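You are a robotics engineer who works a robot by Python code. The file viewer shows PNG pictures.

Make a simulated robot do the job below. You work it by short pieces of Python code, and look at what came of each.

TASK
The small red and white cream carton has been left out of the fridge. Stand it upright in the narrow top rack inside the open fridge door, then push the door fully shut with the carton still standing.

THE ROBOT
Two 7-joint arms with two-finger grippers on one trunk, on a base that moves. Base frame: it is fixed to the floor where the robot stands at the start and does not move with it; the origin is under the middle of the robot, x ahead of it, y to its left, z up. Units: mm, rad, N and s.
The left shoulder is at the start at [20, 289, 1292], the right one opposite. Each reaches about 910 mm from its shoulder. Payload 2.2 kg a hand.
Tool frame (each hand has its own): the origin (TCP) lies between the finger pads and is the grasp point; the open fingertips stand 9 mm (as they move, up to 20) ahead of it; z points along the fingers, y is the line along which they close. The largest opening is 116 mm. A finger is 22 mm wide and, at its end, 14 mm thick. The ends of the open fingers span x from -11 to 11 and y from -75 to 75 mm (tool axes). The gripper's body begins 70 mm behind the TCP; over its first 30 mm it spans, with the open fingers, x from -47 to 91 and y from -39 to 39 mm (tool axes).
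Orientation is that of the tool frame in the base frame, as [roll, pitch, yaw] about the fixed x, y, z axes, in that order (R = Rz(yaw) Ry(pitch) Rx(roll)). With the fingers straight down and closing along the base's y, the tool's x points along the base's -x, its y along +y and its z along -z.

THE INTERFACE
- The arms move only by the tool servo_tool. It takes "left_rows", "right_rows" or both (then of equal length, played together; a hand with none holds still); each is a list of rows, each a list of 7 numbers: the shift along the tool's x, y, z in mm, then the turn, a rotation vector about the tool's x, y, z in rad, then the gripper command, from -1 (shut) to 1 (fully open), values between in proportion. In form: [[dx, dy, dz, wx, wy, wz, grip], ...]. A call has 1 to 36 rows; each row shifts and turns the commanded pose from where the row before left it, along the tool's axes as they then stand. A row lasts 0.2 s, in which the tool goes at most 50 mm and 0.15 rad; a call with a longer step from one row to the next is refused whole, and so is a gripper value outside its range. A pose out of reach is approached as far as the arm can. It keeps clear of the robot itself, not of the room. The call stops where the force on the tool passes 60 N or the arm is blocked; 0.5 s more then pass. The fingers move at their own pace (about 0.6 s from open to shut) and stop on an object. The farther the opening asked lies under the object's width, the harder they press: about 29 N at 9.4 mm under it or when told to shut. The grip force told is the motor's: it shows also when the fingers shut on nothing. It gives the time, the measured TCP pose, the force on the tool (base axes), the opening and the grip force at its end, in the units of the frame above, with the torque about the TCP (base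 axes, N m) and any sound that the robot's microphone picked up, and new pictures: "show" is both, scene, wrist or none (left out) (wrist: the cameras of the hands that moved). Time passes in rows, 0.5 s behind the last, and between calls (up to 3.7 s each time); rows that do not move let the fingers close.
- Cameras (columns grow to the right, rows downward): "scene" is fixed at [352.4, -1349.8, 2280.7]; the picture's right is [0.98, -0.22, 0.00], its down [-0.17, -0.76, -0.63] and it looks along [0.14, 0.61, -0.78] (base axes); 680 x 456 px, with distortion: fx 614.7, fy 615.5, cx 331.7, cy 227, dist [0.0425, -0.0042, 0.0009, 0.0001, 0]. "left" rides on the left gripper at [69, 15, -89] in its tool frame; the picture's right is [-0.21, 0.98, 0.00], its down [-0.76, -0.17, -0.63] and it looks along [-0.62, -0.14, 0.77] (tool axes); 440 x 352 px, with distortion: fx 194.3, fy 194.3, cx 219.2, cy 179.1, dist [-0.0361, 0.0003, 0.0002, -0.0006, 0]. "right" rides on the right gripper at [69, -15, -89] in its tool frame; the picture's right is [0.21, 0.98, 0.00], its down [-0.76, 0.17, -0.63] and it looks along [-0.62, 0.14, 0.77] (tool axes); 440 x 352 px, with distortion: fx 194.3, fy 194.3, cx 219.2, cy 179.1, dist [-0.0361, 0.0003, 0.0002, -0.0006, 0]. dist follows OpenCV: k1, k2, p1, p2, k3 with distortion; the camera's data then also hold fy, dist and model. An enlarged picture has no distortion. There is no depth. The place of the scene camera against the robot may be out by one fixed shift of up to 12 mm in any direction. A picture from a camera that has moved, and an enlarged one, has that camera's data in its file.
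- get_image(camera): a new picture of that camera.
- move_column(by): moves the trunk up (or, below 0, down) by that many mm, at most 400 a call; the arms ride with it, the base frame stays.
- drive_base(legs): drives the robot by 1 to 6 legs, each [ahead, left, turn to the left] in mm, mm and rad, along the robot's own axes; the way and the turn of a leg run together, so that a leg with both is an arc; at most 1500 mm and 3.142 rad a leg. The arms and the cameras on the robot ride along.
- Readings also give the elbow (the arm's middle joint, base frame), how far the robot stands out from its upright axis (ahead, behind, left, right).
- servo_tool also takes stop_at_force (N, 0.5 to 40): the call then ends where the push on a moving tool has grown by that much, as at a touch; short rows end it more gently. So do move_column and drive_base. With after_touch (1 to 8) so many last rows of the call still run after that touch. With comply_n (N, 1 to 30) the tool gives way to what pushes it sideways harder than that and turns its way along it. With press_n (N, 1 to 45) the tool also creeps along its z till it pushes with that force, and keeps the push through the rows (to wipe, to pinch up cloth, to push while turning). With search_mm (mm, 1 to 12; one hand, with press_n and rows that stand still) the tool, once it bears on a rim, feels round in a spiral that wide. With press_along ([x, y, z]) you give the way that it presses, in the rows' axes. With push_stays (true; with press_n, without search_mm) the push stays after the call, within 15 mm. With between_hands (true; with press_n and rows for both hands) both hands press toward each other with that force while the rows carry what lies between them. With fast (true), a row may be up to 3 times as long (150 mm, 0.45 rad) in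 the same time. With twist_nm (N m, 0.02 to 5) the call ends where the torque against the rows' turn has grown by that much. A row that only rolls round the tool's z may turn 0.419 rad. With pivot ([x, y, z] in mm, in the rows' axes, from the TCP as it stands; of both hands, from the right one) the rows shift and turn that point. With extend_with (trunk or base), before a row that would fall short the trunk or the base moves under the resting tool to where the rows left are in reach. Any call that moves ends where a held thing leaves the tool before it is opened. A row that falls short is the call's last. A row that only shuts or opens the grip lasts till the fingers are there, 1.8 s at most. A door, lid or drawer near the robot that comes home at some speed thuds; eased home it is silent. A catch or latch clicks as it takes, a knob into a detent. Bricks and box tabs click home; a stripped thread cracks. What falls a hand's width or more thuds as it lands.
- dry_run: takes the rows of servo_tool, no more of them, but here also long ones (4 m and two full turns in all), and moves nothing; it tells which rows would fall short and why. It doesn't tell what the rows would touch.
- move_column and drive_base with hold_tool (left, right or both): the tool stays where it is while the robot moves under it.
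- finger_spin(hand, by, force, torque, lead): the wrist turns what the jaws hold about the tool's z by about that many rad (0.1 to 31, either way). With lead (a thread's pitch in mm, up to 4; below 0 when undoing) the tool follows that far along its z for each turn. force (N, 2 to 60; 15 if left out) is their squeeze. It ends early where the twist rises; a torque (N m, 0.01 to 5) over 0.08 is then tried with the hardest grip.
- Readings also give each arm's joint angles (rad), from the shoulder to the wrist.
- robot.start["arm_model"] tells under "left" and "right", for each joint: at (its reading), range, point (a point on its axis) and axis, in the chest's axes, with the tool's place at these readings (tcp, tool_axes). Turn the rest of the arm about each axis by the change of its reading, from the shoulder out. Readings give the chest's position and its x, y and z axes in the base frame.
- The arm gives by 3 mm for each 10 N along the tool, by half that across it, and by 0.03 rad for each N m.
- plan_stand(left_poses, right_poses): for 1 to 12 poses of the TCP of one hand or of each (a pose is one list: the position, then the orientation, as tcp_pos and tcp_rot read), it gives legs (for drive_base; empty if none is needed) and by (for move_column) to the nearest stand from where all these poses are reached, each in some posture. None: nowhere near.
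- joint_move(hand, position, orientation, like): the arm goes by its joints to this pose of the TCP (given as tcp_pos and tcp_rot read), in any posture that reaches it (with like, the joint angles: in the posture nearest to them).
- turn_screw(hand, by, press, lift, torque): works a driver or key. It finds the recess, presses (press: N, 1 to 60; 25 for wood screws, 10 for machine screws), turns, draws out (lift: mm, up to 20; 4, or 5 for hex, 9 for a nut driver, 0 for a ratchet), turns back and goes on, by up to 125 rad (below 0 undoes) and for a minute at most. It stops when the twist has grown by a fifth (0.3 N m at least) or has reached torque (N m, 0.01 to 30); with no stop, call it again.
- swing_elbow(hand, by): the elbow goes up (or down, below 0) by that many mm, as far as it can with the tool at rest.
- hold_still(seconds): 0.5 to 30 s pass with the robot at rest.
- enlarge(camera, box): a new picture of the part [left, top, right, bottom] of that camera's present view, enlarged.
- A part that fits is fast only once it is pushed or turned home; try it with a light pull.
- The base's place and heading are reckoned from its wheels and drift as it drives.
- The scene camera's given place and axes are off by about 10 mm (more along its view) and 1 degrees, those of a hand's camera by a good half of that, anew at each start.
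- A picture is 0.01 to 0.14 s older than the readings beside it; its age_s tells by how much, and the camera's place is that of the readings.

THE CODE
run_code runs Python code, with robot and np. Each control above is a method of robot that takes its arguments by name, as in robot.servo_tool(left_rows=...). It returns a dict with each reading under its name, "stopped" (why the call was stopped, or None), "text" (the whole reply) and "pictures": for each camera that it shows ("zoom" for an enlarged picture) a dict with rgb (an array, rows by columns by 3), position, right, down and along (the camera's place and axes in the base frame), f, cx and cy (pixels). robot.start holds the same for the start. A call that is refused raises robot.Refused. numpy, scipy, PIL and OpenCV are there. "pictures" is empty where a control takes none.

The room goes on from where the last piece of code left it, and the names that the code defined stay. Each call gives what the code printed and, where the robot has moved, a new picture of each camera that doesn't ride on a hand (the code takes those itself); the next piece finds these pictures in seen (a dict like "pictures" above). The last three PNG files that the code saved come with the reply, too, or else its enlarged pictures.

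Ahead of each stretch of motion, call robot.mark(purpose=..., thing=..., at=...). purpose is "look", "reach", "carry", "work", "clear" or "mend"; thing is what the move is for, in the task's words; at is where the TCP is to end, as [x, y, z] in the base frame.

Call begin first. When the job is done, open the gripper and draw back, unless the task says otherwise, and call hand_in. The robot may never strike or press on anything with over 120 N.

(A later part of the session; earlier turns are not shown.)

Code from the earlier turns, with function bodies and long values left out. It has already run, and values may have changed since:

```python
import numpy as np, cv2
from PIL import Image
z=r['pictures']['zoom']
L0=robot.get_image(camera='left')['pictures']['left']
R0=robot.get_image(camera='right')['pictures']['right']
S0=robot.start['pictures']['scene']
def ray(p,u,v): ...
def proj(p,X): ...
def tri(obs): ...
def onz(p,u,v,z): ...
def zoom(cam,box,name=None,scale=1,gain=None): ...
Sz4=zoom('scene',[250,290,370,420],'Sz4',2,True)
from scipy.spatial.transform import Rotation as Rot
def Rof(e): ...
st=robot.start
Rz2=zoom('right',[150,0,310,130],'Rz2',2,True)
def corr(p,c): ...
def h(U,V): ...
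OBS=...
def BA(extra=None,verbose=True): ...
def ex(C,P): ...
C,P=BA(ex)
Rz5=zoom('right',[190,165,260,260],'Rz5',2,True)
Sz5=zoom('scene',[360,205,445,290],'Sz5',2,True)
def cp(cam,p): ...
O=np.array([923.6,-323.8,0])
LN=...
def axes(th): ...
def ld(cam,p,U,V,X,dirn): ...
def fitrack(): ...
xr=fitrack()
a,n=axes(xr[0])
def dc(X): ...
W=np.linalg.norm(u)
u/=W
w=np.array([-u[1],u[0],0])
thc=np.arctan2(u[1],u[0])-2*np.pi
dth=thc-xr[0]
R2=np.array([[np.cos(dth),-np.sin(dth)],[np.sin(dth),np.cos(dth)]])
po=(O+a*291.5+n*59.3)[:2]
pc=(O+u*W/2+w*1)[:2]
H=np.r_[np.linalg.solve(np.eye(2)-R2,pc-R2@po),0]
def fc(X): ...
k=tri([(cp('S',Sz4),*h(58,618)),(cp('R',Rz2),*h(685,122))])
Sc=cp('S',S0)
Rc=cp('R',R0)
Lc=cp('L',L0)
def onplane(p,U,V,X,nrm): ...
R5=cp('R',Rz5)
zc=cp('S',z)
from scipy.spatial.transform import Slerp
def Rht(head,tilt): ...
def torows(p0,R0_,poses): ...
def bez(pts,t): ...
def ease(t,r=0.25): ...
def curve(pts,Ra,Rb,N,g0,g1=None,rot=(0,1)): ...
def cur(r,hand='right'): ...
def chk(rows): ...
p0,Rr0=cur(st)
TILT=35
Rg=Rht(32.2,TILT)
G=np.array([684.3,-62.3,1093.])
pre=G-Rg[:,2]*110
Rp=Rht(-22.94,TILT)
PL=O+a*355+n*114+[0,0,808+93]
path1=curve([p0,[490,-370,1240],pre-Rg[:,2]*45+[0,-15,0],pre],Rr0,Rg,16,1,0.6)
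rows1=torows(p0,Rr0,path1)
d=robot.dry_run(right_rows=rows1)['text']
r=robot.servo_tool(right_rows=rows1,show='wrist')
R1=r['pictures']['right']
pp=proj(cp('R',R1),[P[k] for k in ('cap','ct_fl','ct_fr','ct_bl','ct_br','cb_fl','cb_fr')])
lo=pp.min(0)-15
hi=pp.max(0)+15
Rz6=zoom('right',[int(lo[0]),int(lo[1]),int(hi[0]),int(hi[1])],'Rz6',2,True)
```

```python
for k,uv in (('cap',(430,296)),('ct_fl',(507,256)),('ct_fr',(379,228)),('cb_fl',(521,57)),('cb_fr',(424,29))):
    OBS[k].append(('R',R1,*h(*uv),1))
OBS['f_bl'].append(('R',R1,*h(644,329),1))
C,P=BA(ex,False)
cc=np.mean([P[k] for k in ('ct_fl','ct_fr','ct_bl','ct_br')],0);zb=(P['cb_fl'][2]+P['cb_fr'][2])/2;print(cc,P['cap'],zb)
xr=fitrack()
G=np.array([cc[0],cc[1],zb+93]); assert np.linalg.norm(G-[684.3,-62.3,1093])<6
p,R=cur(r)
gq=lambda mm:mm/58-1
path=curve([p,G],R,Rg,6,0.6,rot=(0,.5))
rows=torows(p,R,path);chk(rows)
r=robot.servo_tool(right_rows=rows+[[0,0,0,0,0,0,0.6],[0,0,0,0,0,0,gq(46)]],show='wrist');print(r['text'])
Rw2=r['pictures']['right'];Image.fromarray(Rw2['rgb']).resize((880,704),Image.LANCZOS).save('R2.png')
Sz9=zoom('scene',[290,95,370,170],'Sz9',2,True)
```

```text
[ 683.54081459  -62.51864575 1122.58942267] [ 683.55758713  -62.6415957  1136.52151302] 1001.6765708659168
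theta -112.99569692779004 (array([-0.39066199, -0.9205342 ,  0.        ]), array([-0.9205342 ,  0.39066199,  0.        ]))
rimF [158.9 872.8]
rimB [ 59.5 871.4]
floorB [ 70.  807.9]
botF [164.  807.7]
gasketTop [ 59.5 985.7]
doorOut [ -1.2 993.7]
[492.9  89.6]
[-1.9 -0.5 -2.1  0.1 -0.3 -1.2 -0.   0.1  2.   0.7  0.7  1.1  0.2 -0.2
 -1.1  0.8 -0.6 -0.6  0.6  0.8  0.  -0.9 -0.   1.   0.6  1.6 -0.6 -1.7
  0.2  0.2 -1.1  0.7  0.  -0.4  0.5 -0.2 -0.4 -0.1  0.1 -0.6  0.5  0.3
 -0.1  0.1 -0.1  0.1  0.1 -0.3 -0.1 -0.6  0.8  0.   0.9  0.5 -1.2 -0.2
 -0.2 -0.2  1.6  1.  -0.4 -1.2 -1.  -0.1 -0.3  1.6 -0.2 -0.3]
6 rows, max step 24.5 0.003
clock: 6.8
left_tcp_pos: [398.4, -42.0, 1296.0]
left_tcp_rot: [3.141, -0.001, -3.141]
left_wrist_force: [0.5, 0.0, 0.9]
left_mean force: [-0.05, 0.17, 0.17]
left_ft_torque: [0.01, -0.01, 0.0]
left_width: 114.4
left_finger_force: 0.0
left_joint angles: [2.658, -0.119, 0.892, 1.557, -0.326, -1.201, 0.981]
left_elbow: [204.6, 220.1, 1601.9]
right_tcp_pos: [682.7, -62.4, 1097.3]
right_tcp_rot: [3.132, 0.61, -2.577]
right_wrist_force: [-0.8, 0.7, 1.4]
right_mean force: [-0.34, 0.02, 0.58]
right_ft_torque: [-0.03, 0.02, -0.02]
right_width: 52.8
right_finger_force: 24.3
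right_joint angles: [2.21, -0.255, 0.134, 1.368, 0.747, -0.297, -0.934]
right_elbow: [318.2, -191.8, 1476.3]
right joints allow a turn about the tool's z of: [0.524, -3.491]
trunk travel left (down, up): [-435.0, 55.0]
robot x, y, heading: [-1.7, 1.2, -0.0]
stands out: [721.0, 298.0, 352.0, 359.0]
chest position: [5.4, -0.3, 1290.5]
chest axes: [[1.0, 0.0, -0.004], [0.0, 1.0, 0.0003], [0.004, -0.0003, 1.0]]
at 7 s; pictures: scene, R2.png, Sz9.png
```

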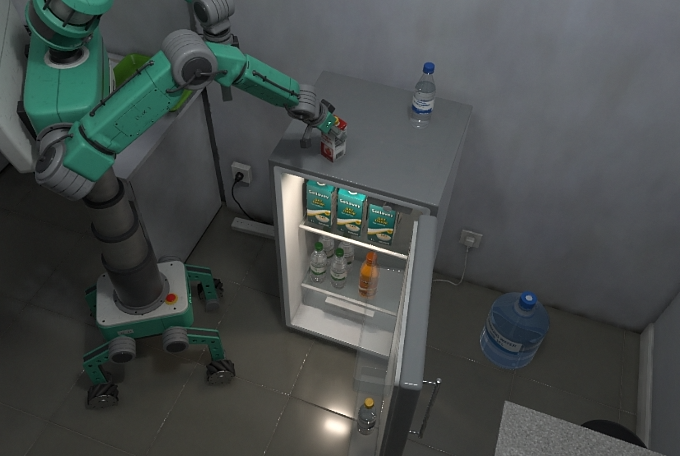

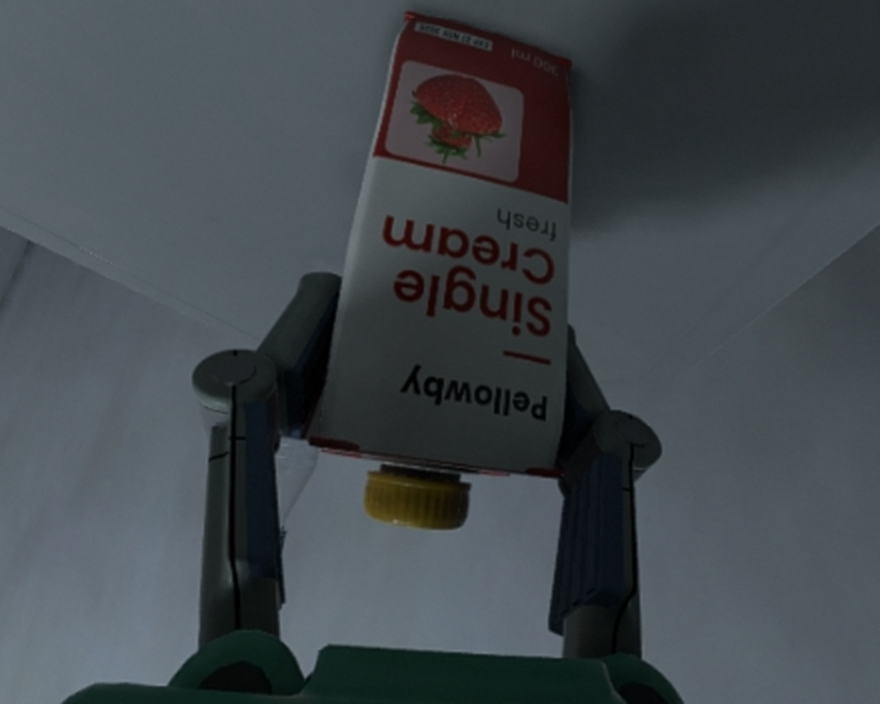

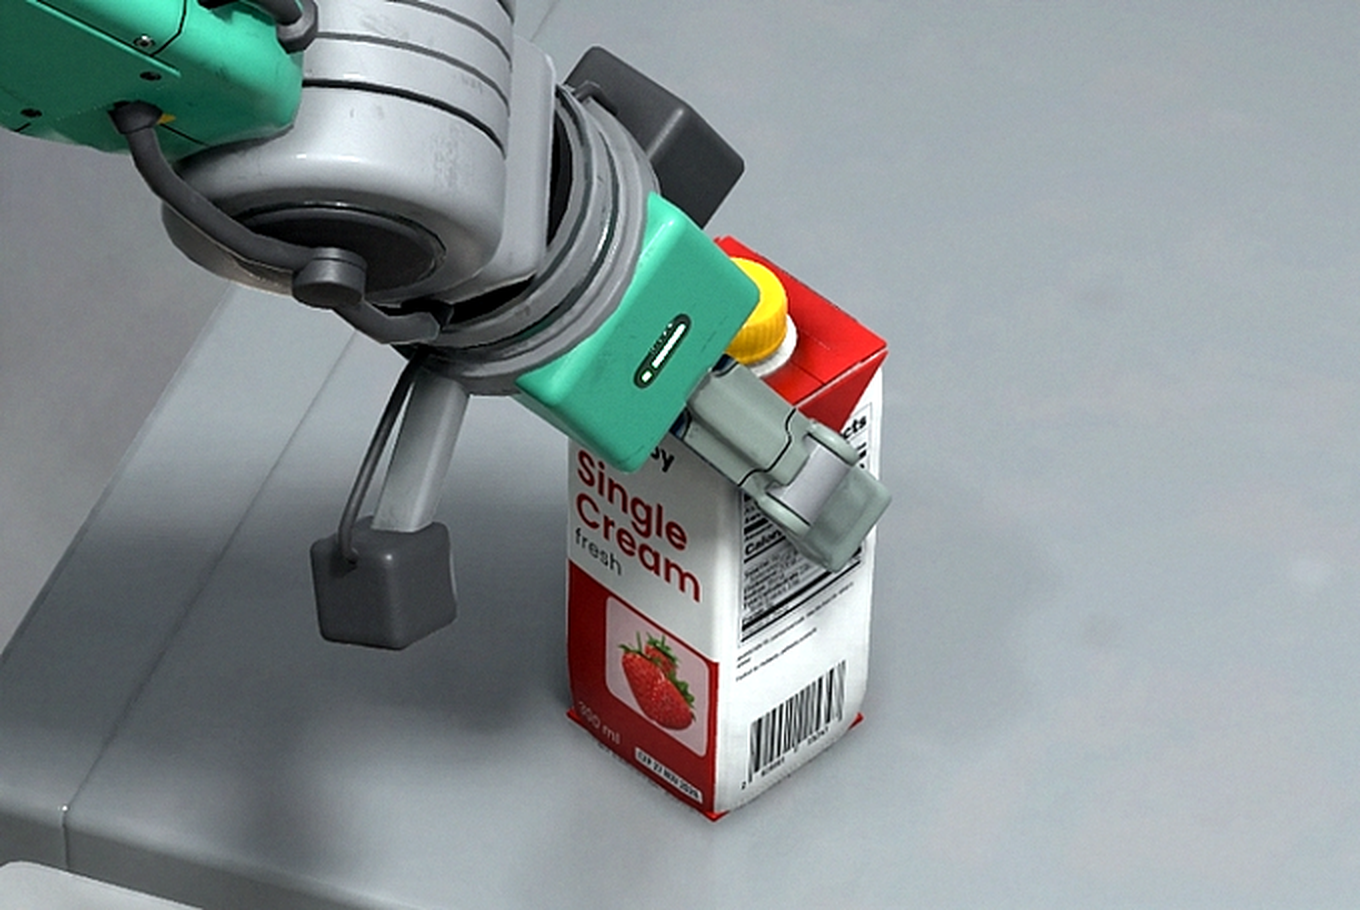

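```python
a,n=axes(xr[0])
p,R=cur(r); Pg,Rgr=p.copy(),R.copy(); hang=p[2]-zb; print(hang)
Rz_=lambda deg:Rot.from_euler('z',deg,degrees=True).as_matrix()
Rp=Rz_(-23-32.2)@R
PL=O+a*350+n*114+[0,0,809+hang]; ab=PL.copy();ab[2]=873+30+hang
g=gq(46)
path=curve([p,p+[0,0,110],p+[-10,-150,110],ab+[-25,40,200],ab+[0,0,90],ab],R,Rp,24,g,rot=(.08,.88))
for q,_,_ in path[::2]: print(q.round(),fc(q),dc(q))
rows=torows(p,R,path);chk(rows)
d=robot.dry_run(right_rows=rows)['text'];print(d);assert 'every row' in d
robot.mark(purpose='carry',thing='cream carton',at=PL.tolist())
r=robot.servo_tool(right_rows=rows,show='wrist');print(r['text'])
R3=r['pictures']['right'];Image.fromarray(R3['rgb']).resize((880,704),Image.LANCZOS).save('R3.png')
Sz10=zoom('scene',[320,240,450,400],'Sz10',2,True)
Lz6=zoom('left',[10,130,190,270],'Lz6',2,True)
```

```text
95.62342913408315
[ 683.  -62. 1100.] [ 344.8  -86.3 1100.4] [-146.5  323.9 1100.4]
[ 682.  -67. 1125.] [ 342.5  -82.2 1124.7] [-142.1  322.3 1124.7]
[ 680. -100. 1160.] [ 325.9  -53.4 1160.3] [-110.7  311.1 1160.3]
[ 677. -168. 1181.] [ 291.3    5.3 1181. ] [ -46.8  287.6 1181. ]
[ 674. -243. 1186.] [ 253.    68.9 1186.2] [  22.7  261.2 1186.2]
[ 672. -317. 1183.] [ 213.9  132.3 1182.6] [  92.   234.  1182.6]
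[ 671. -391. 1172.] [ 174.3  194.6 1171.6] [ 160.3  206.2 1171.6]
[ 671. -463. 1152.] [ 134.6  254.6 1152.3] [ 226.5  177.9 1152.3]
[ 673. -530. 1121.] [  95.8  309.9 1121. ] [ 287.8  149.6 1121. ]
[ 678. -582. 1073.] [  63.9  350.7 1072.5] [ 333.6  125.5 1072.5]
[ 681. -599. 1026.] [  51.5  363.5 1026.5] [ 348.4  115.5 1026.5]
[ 682. -601. 1002.] [  49.7  364.7 1001.7] [ 350.   114.  1001.7]
24 rows, max step 37.3 0.067
every row is in reach
clock: 12.1
left_tcp_pos: [399.7, -44.6, 1296.9]
left_tcp_rot: [3.141, -0.001, -3.141]
left_wrist_force: [-0.5, 0.9, 0.2]
left_ft_torque: [-0.04, 0.01, -0.02]
left_width: 114.4
left_finger_force: 0.0
left_joint angles: [2.662, -0.11, 0.89, 1.567, -0.326, -1.197, 0.979]
left_elbow: [202.8, 223.1, 1604.6]
right_tcp_pos: [681.8, -601.5, 999.4]
right_tcp_rot: [3.131, 0.614, 2.743]
right_wrist_force: [-0.1, -0.3, -2.9]
right_ft_torque: [0.03, -0.01, -0.03]
right_width: 52.8
right_finger_force: 23.6
right_joint angles: [1.957, 0.339, -0.3, 1.173, 0.834, -0.204, -0.754]
right_elbow: [346.0, -415.3, 1390.6]
right joints allow a turn about the tool's z of: [4.014, -3.84]
trunk travel left (down, up): [-435.0, 55.0]
robot x, y, heading: [-1.7, 1.2, -0.0]
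stands out: [716.0, 297.0, 347.0, 647.0]
chest position: [5.8, -3.9, 1291.3]
chest axes: [[1.0, 0.0, -0.0048], [0.0, 1.0, 0.0036], [0.0048, -0.0036, 1.0]]
at 12 s; pictures: scene, R3.png, Sz10.png, Lz6.png
```

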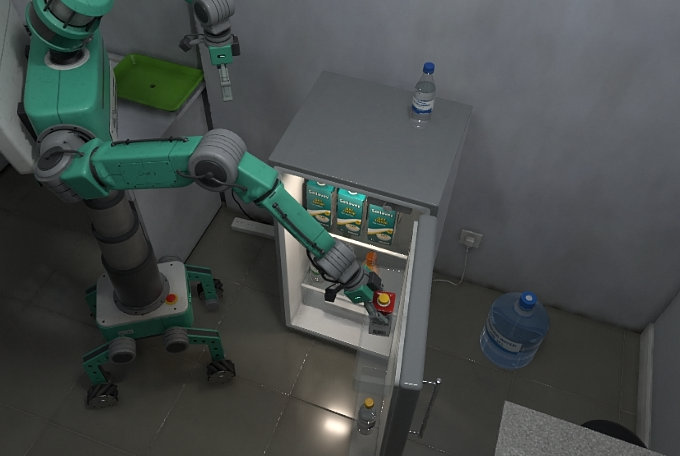

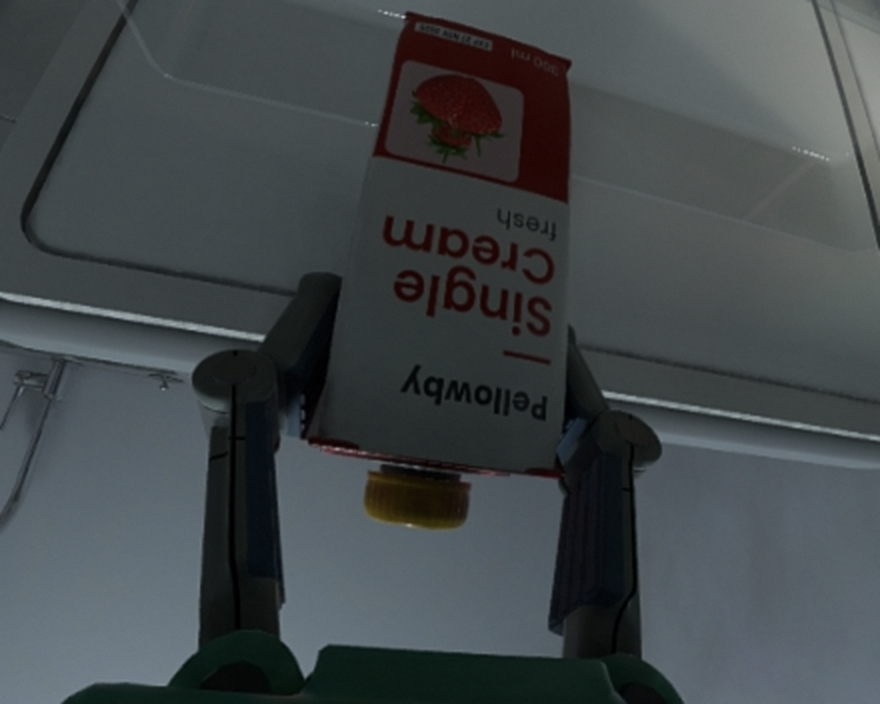

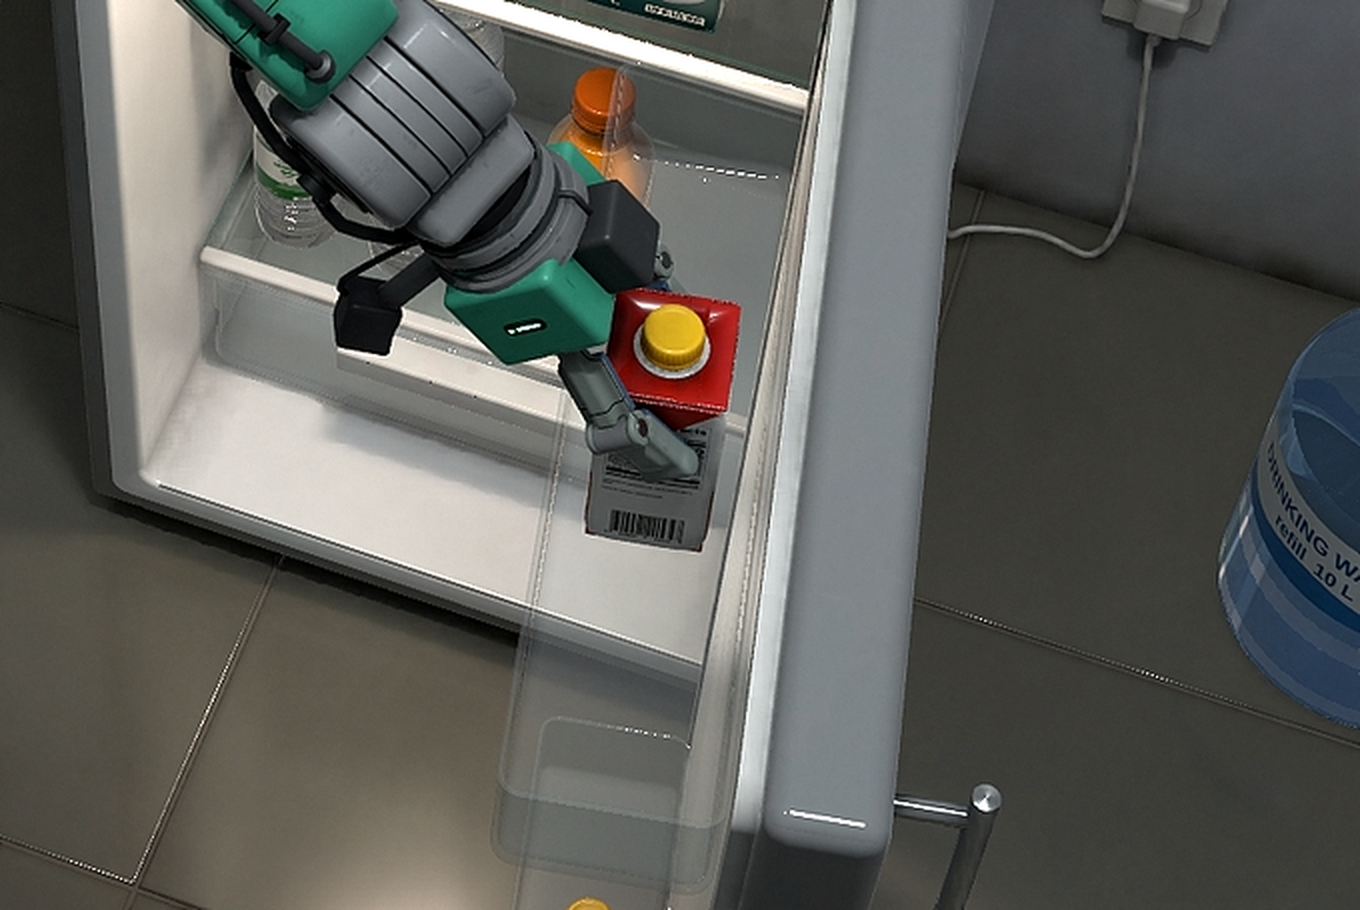

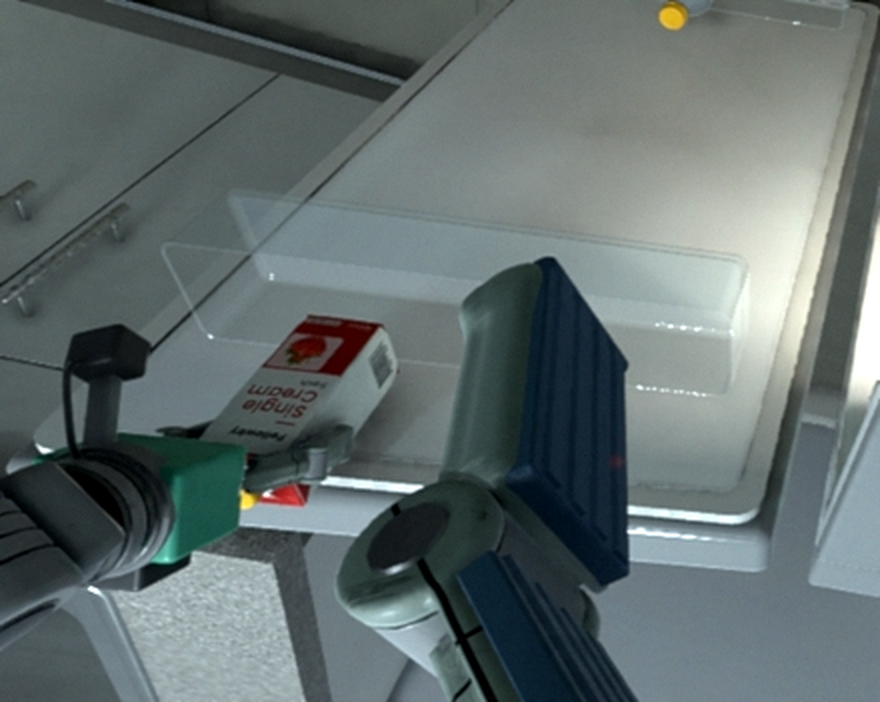

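```python
p,R=cur(r)
for uv in ((585,534),(701,551)): print(dc(onz(cp('S',Sz10),*h(*uv),p[2]-hang)))
print(dc(onz(cp('S',Sz10),*h(675,330),p[2]-hang+135)), dc(p))
print(dc(tri([(cp('S',Sz10),*h(585,534)),(cp('L',Lz6),*h(307,316))])[0]))
LN['rimB']+= [('R',R3,190,83),('R',R3,360,124),('R',R3,590,178),('R',R3,850,247)]
LN['floorB']+=[('R',R3,392,14),('R',R3,812,154)]
LN['gasketTop']+=[('R',R3,10,295),('R',R3,200,328),('R',R3,650,401),('R',R3,870,437)]
xr=fitrack()
```

```text
[377.7 136.7 903.8]
[376.8  84.8 903.8]
[ 352.   110.4 1038.8] [350.1 114.1 999.4]
[381.  137.5 907.8]
theta -113.00485960414365 (array([-0.3908092 , -0.92047171,  0.        ]), array([-0.92047171,  0.3908092 ,  0.        ]))
rimF [158.8 872.8]
rimB [ 59.9 870. ]
floorB [ 76.  814.2]
botF [163.9 807.6]
gasketTop [ 59.4 985.7]
doorOut [ -1.3 993.7]
[492.9  89.6]
[-1.9 -0.5 -2.1  0.1 -0.3 -1.2 -0.   0.1  2.1  0.7  0.7  1.1  1.5  1.1
  0.2  2.1  0.8  0.7  2.   2.2  0.6 -2.6 -1.3 -2.6 -4.5 -0.1  0.7  1.7
  0.3  1.3 -0.9 -2.  -2.8  1.8  0.3  0.2 -1.1  0.7  0.  -0.4  0.5 -0.2
 -0.4 -0.1  0.1 -0.6  0.5  0.3 -0.1  0.1 -0.1  0.1 -0.6  0.1  0.1  0.4
  0.1 -0.3 -0.1 -0.6  0.8  0.   0.9  0.5 -1.2 -0.2 -0.2 -0.2  1.6  1.
 -0.4 -1.2 -1.  -0.1 -0.3  1.6 -0.2 -0.3]
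at 12 s; pictures: none, as the robot has not moved
```

```python
q=PL+n*2;q[2]=824+hang
rows=torows(p,R,curve([p,q],R,Rp,6,g));chk(rows)
r=robot.servo_tool(right_rows=rows)
def brief(r): print({k:r[k] for k in r if k in('stopped','clock','right_tcp_pos','right_tcp_rot','right_wrist_force','right_mean force','right_ft_torque','right_width','right_finger_force','right_joint angles','right_elbow','robot x, y, heading')}); print([l for l in r['text'].split('\n') if not l.startswith(('left','right_','chest','clock','robot x'))])
brief(r)
assert r['stopped'] is None and r['right_wrist_force'][2]<0
p,R=cur(r)
rows=torows(p,R,[(p+[0,0,-2.5*i],R,g) for i in range(1,11)])
r=robot.servo_tool(right_rows=rows,stop_at_force=3.5,show='wrist');brief(r)
print('bottom z',r['right_tcp_pos'][2]-hang)
R4=r['pictures']['right'];Image.fromarray(R4['rgb']).resize((880,704),Image.LANCZOS).save('R4.png')
Sz10=zoom('scene',[330,280,450,400],'Sz10',2,True)
Lz6=zoom('left',[30,150,130,250],'Lz6',2,True)
```

```text
6 rows, max step 17.7 0.001
{'stopped': None, 'clock': 13.8, 'right_tcp_pos': [680.4, -602.4, 918.5], 'right_tcp_rot': [3.14, 0.613, 2.742], 'right_wrist_force': [0.3, 0.4, -3.0], 'right_ft_torque': [0.02, 0.01, 0.0], 'right_width': 52.8, 'right_finger_force': 23.8, 'right_joint angles': [1.773, 0.393, -0.176, 1.054, 0.824, -0.12, -0.78], 'right_elbow': [354.1, -434.1, 1328.1], 'robot x, y, heading': [-1.7, 1.2, -0.0]}
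["right joints allow a turn about the tool's z of: [4.014, -3.84]", 'trunk travel left (down, up): [-435.0, 55.0]', 'stands out: [715.0, 297.0, 347.0, 646.0]']
{'stopped': None, 'clock': 16.1, 'right_tcp_pos': [681.4, -600.4, 896.0], 'right_tcp_rot': [3.141, 0.613, 2.744], 'right_wrist_force': [0.7, -1.1, -0.7], 'right_ft_torque': [-0.05, 0.03, -0.01], 'right_width': 52.8, 'right_finger_force': 24.1, 'right_joint angles': [1.703, 0.393, -0.157, 0.99, 0.826, -0.124, -0.77], 'right_elbow': [353.6, -432.2, 1308.3], 'robot x, y, heading': [-1.7, 1.2, -0.0]}
["right joints allow a turn about the tool's z of: [4.014, -3.84]", 'trunk travel left (down, up): [-435.0, 55.0]', 'stands out: [716.0, 297.0, 348.0, 646.0]']
bottom z 800.3765708659168
at 16 s; pictures: scene, R4.png, Sz10.png, Lz6.png
```

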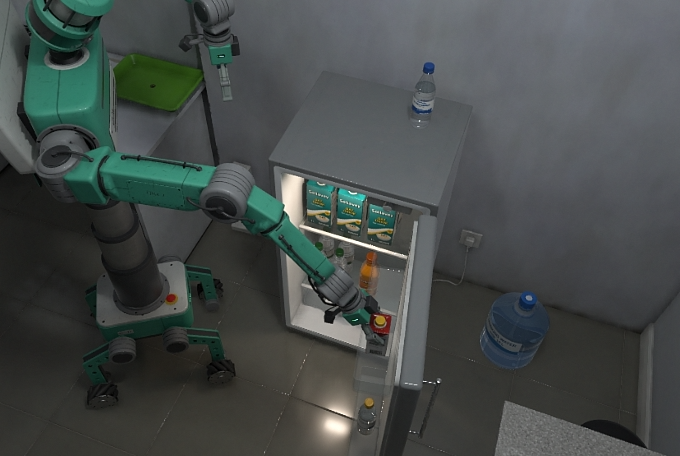

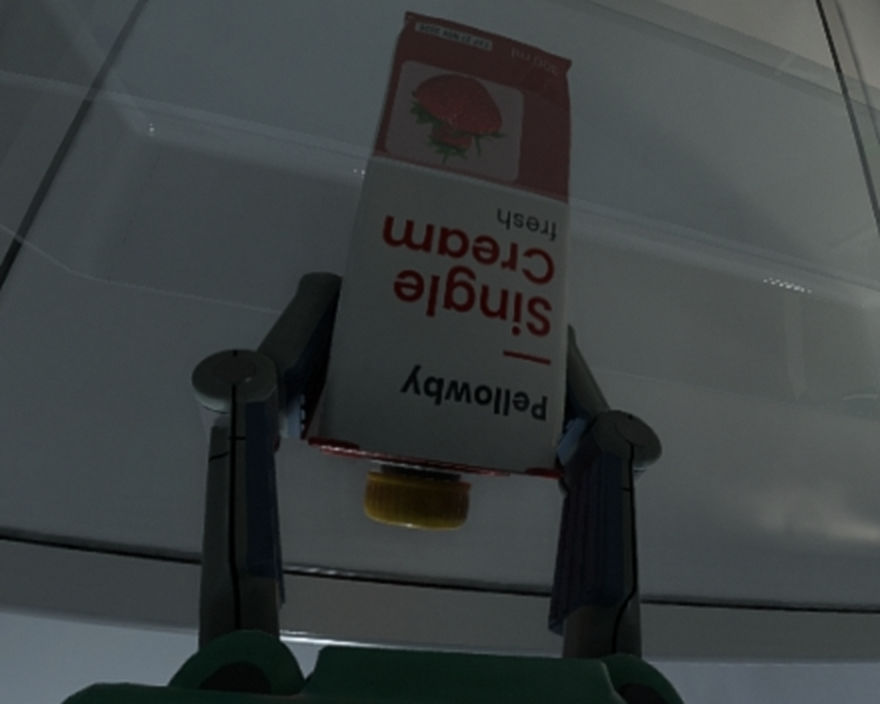

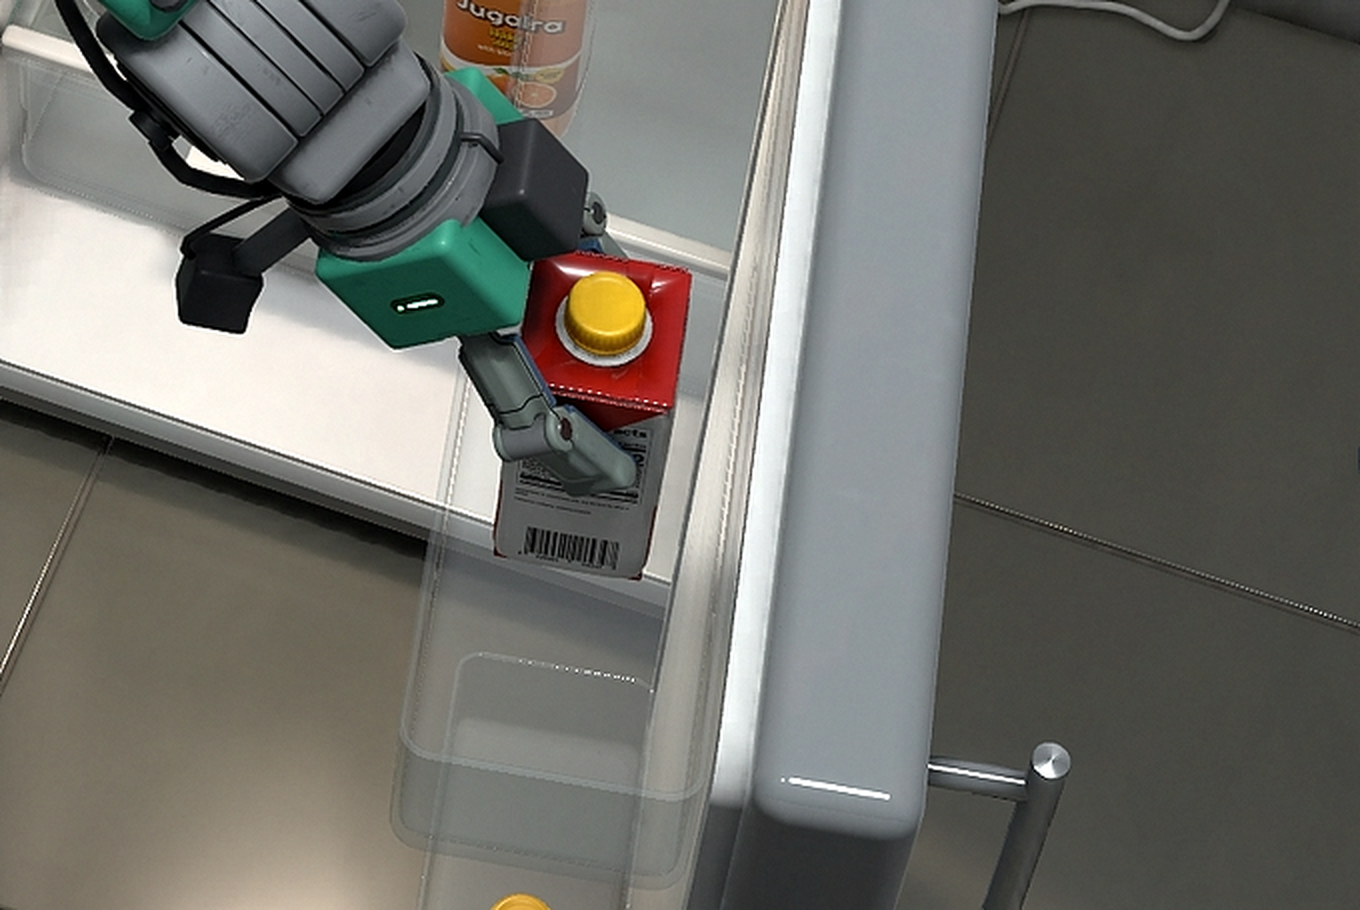

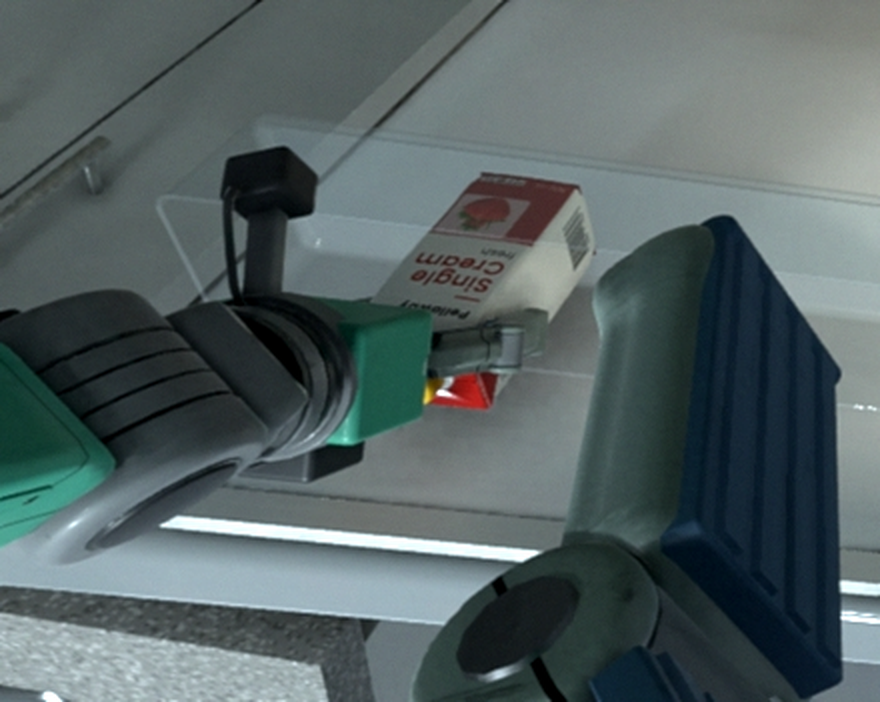

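```python
r=robot.hold_still(seconds=0.5);brief(r)
```

```text
{'stopped': None, 'clock': 16.6, 'right_tcp_pos': [681.4, -600.4, 896.0], 'right_tcp_rot': [3.141, 0.613, 2.741], 'right_wrist_force': [0.5, -1.1, 1.3], 'right_mean force': [0.53, -0.95, 0.57], 'right_ft_torque': [-0.06, -0.05, 0.0], 'right_width': 52.8, 'right_finger_force': 23.1, 'right_joint angles': [1.703, 0.394, -0.157, 0.99, 0.826, -0.124, -0.77], 'right_elbow': [355.0, -432.6, 1305.2], 'robot x, y, heading': [-1.7, 1.2, -0.0]}
['trunk travel left (down, up): [-435.0, 55.0]', 'stands out: [716.0, 297.0, 348.0, 646.0]']
at 17 s; pictures: scene
```

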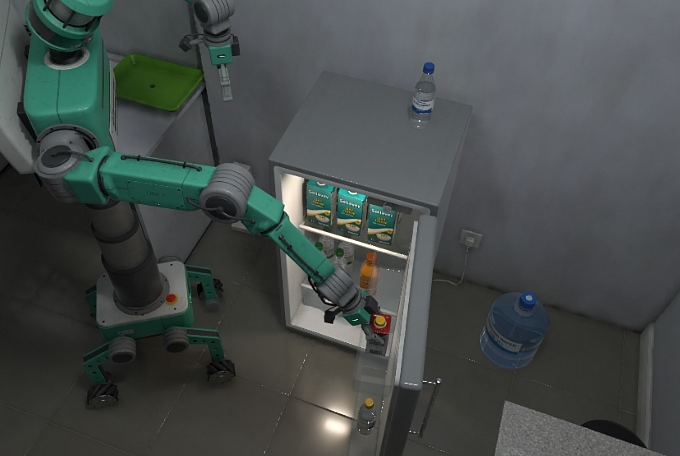

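```python
p,R=cur(r)
up=O+a*350+n*135+[0,0,1060]
go=gq(88)
path=curve([p,p-R[:,2]*75,up+n*25-[0,0,55],up],R,R,8,go)
rows=[[0,0,0,0,0,0,go]]+torows(p,R,path);chk(rows)
robot.mark(purpose='clear',thing='cream carton',at=up.tolist())
r=robot.servo_tool(right_rows=rows,show='wrist');brief(r)
R5w=r['pictures']['right'];Image.fromarray(R5w['rgb']).resize((880,704),Image.LANCZOS).save('R5.png')
Lz7=zoom('left',[30,150,130,250],'Lz7',2,True)
Sz11=zoom('scene',[0,0,260,260],'Sz11',2,True)
```

```text
9 rows, max step 29.1 0.0
{'stopped': None, 'clock': 19.7, 'right_tcp_pos': [662.7, -595.2, 1058.6], 'right_tcp_rot': [-3.141, 0.61, 2.745], 'right_wrist_force': [0.1, 0.1, -0.5], 'right_ft_torque': [0.02, -0.01, 0.0], 'right_width': 86.8, 'right_finger_force': 0.0, 'right_joint angles': [2.129, 0.298, -0.36, 1.333, 0.773, -0.213, -0.705], 'right_elbow': [326.6, -404.1, 1449.4], 'robot x, y, heading': [-1.8, 1.2, -0.0]}
["right joints allow a turn about the tool's z of: [4.014, -3.84]", 'trunk travel left (down, up): [-436.0, 54.0]', 'stands out: [701.0, 297.0, 348.0, 656.0]']
at 20 s; pictures: scene, R5.png, Lz7.png, Sz11.png
```

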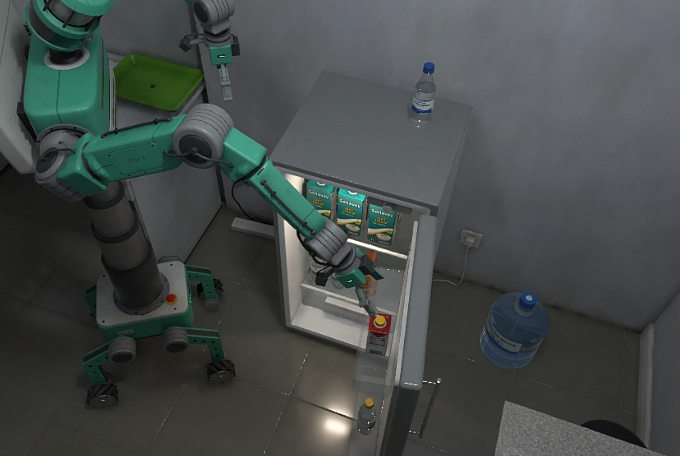

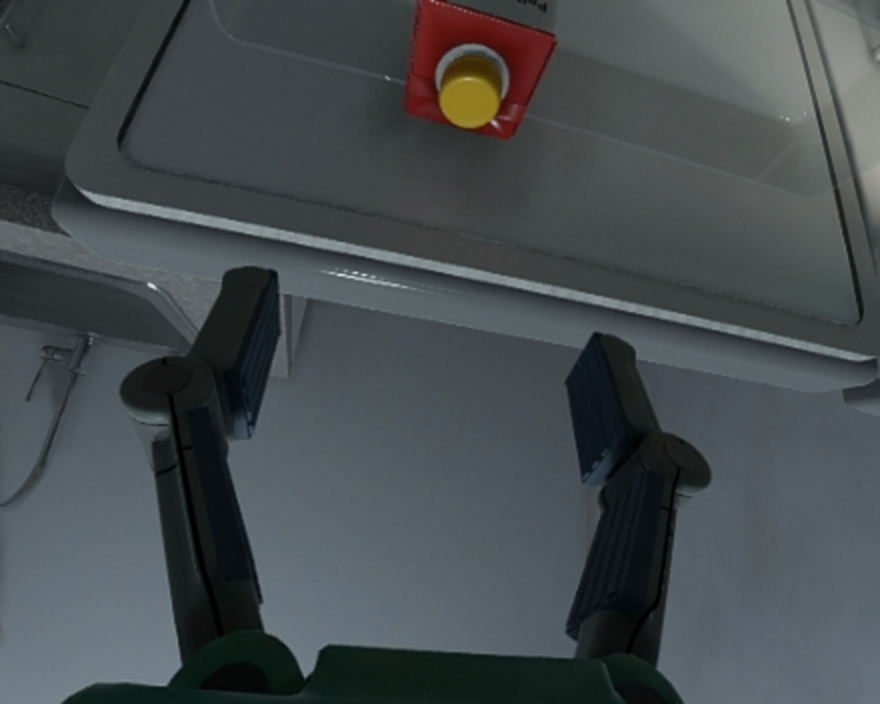

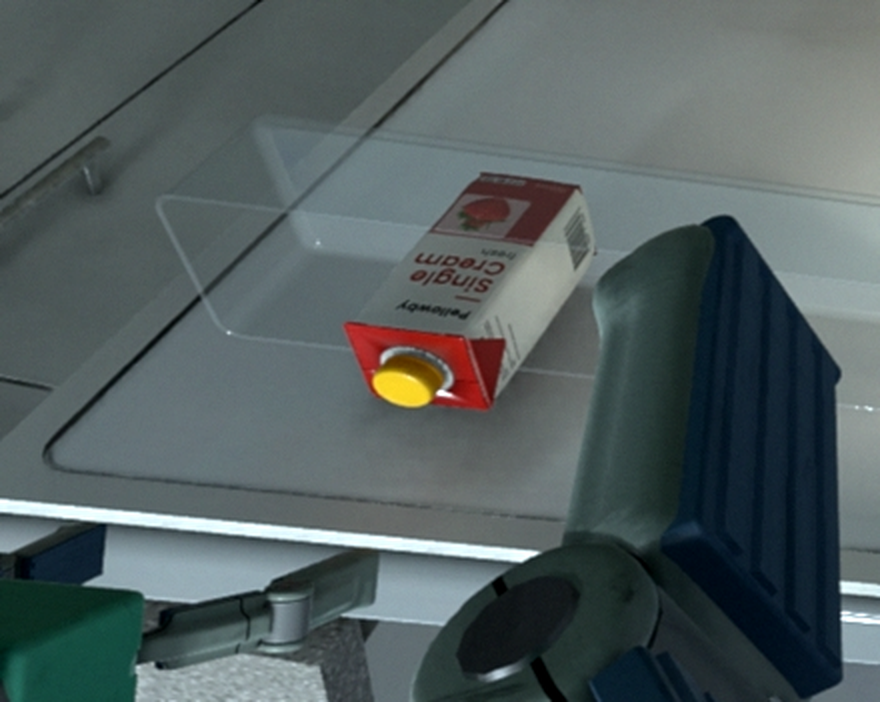

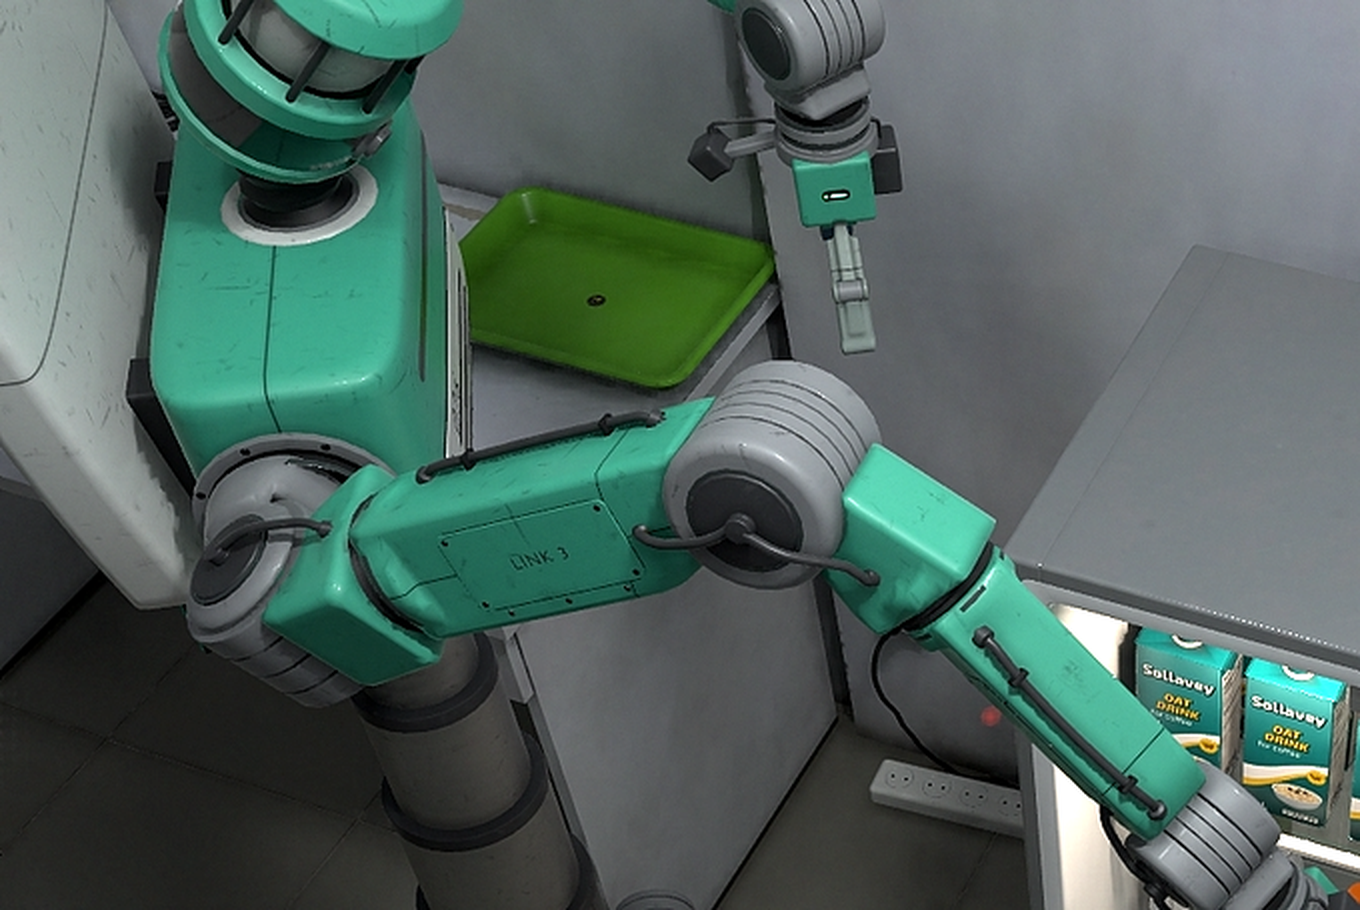

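```python
p,R=cur(r)
print('cap',dc(tri([(cp('R',R5w),*h(469,102)),(cp('L',Lz7),*h(405,386))])[0]))
AC=360
def doorpose(phi,gap=0,tilt=None,zz=958):
    if tilt is None: tilt=-25*min(1,phi/70)
    t=np.radians(-tilt); off=max(11*np.cos(t)+17*np.sin(t),13.5*np.cos(t)-25*np.sin(t))
    X=O+a*AC+n*(-1.3-off-gap)
    X=H+Rz_(-phi)@(X-H); X[2]=zz
    return X,Rht(-23-phi,tilt)
Xs,Rs=doorpose(0,18); print(Xs,doorpose(100.3)[0])
seq=[(p,R,0),(Xs+[0,0,100],Rs,-1),(Xs,Rs,-1)]+[(*doorpose(f),-1) for f in np.linspace(5,101,20)]
print('here:',robot.dry_run(right_rows=torows(p,R,seq))['text'])
def virt(seq,bx,by,hd):
    M=Rz_(-hd); return [(M@(q-[bx,by,0]),M@Q,g_) for q,Q,g_ in seq]
for stand in ((-25,-335,45),(-15,-330,35),(0,-400,25)):
    bx,by,hd=stand
    cs=[np.linalg.norm((np.array([bx,by,0])+Rz_(hd)@[298,y_,0]-H)[:2]) for y_ in (-230,-170,170,230)]
    sh=np.array([bx,by,0])+Rz_(hd)@[20,-289,1291]
    print(stand,np.round(cs),np.linalg.norm(Xs+[0,0,208]-sh).round(),robot.dry_run(right_rows=torows(p,R,virt(seq,*stand)))['text'])
```

```text
cap [351.9 119.3 941.3]
[ 813.15520345 -668.00602394  958.        ] [ 607.61698687 -210.44910083  958.        ]
here: right hand would fall short: row 2, 3, 4, 5, 6, 7, 8, 9, 10 (row 2: the arm is stretched; short by 101.0 mm and 0.367 rad; another posture of the arm reaches the last pose; with extend_with the robot looks for a place from which the rows are in reach)
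(-25, -335, 45) [548. 597. 899. 955.] 648.0 every row is in reach
(-15, -330, 35) [531. 569. 832. 884.] 668.0 every row is in reach
(0, -400, 25) [540. 555. 733. 776.] 685.0 every row is in reach
at 20 s; pictures: scene
```

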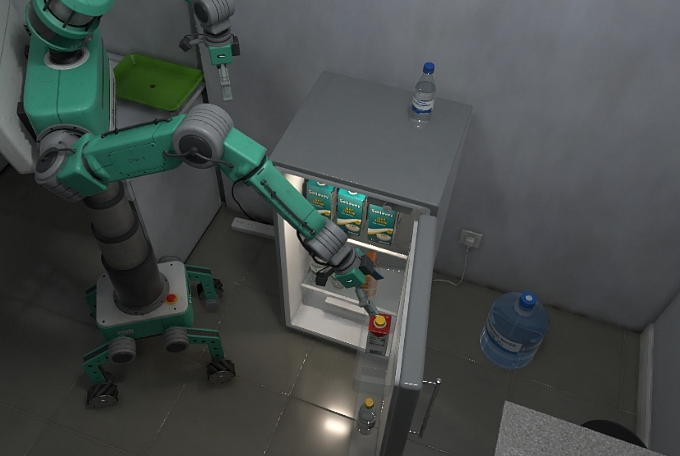

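```python
bx,by,hd=-22,-335,42
print(robot.dry_run(right_rows=torows(p,R,virt([(p,R,0)],bx/2,by/2,hd/2)+virt(seq,bx,by,hd)))['text'])
th=np.radians(hd); D=Rz_(-hd/2)@np.array([bx+1.8,by-1.2,0])*(th/2)/np.sin(th/2);print(D)
robot.mark(purpose='reach',thing='fridge door',at=Xs.tolist())
r=robot.drive_base(legs=[[float(D[0]),float(D[1]),float(th)]],hold_tool='right');print(r['text'])
L6=robot.get_image(camera='left')['pictures']['left']; R6=robot.get_image(camera='right')['pictures']['right']
for nm,pp in (('L6',L6),('R6',R6)): Image.fromarray(pp['rgb']).resize((880,704),Image.LANCZOS).save(nm+'.png')
```

```text
every row is in reach
[-142.51099908 -313.60512008    0.        ]
clock: 27.2
left_tcp_pos: [305.3, -104.0, 1297.1]
left_tcp_rot: [3.139, -0.002, -2.414]
left_wrist_force: [0.2, 0.1, 0.3]
left_ft_torque: [0.01, -0.01, -0.01]
left_width: 114.4
left_finger_force: 0.1
left_joint angles: [2.656, -0.11, 0.887, 1.564, -0.328, -1.197, 0.976]
left_elbow: [-16.5, -32.5, 1600.2]
right_tcp_pos: [658.6, -598.3, 1059.6]
right_tcp_rot: [-3.14, 0.611, 2.736]
right_wrist_force: [-0.2, 0.4, -0.4]
right_ft_torque: [0.0, -0.03, 0.03]
right_width: 86.8
right_finger_force: 0.1
right_joint angles: [2.733, 0.611, -0.588, 2.236, 0.77, 0.546, -0.546]
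right_elbow: [439.4, -611.9, 1549.9]
trunk travel left (down, up): [-436.0, 54.0]
robot x, y, heading: [-20.4, -337.0, 0.729]
stands out: [452.0, 303.0, 347.0, 689.0]
chest position: [-14.4, -337.1, 1291.4]
chest axes: [[0.7471, 0.6647, -0.0026], [-0.6646, 0.7471, 0.0037], [0.0044, -0.001, 1.0]]
at 27 s; pictures: scene, L6.png, R6.png
```

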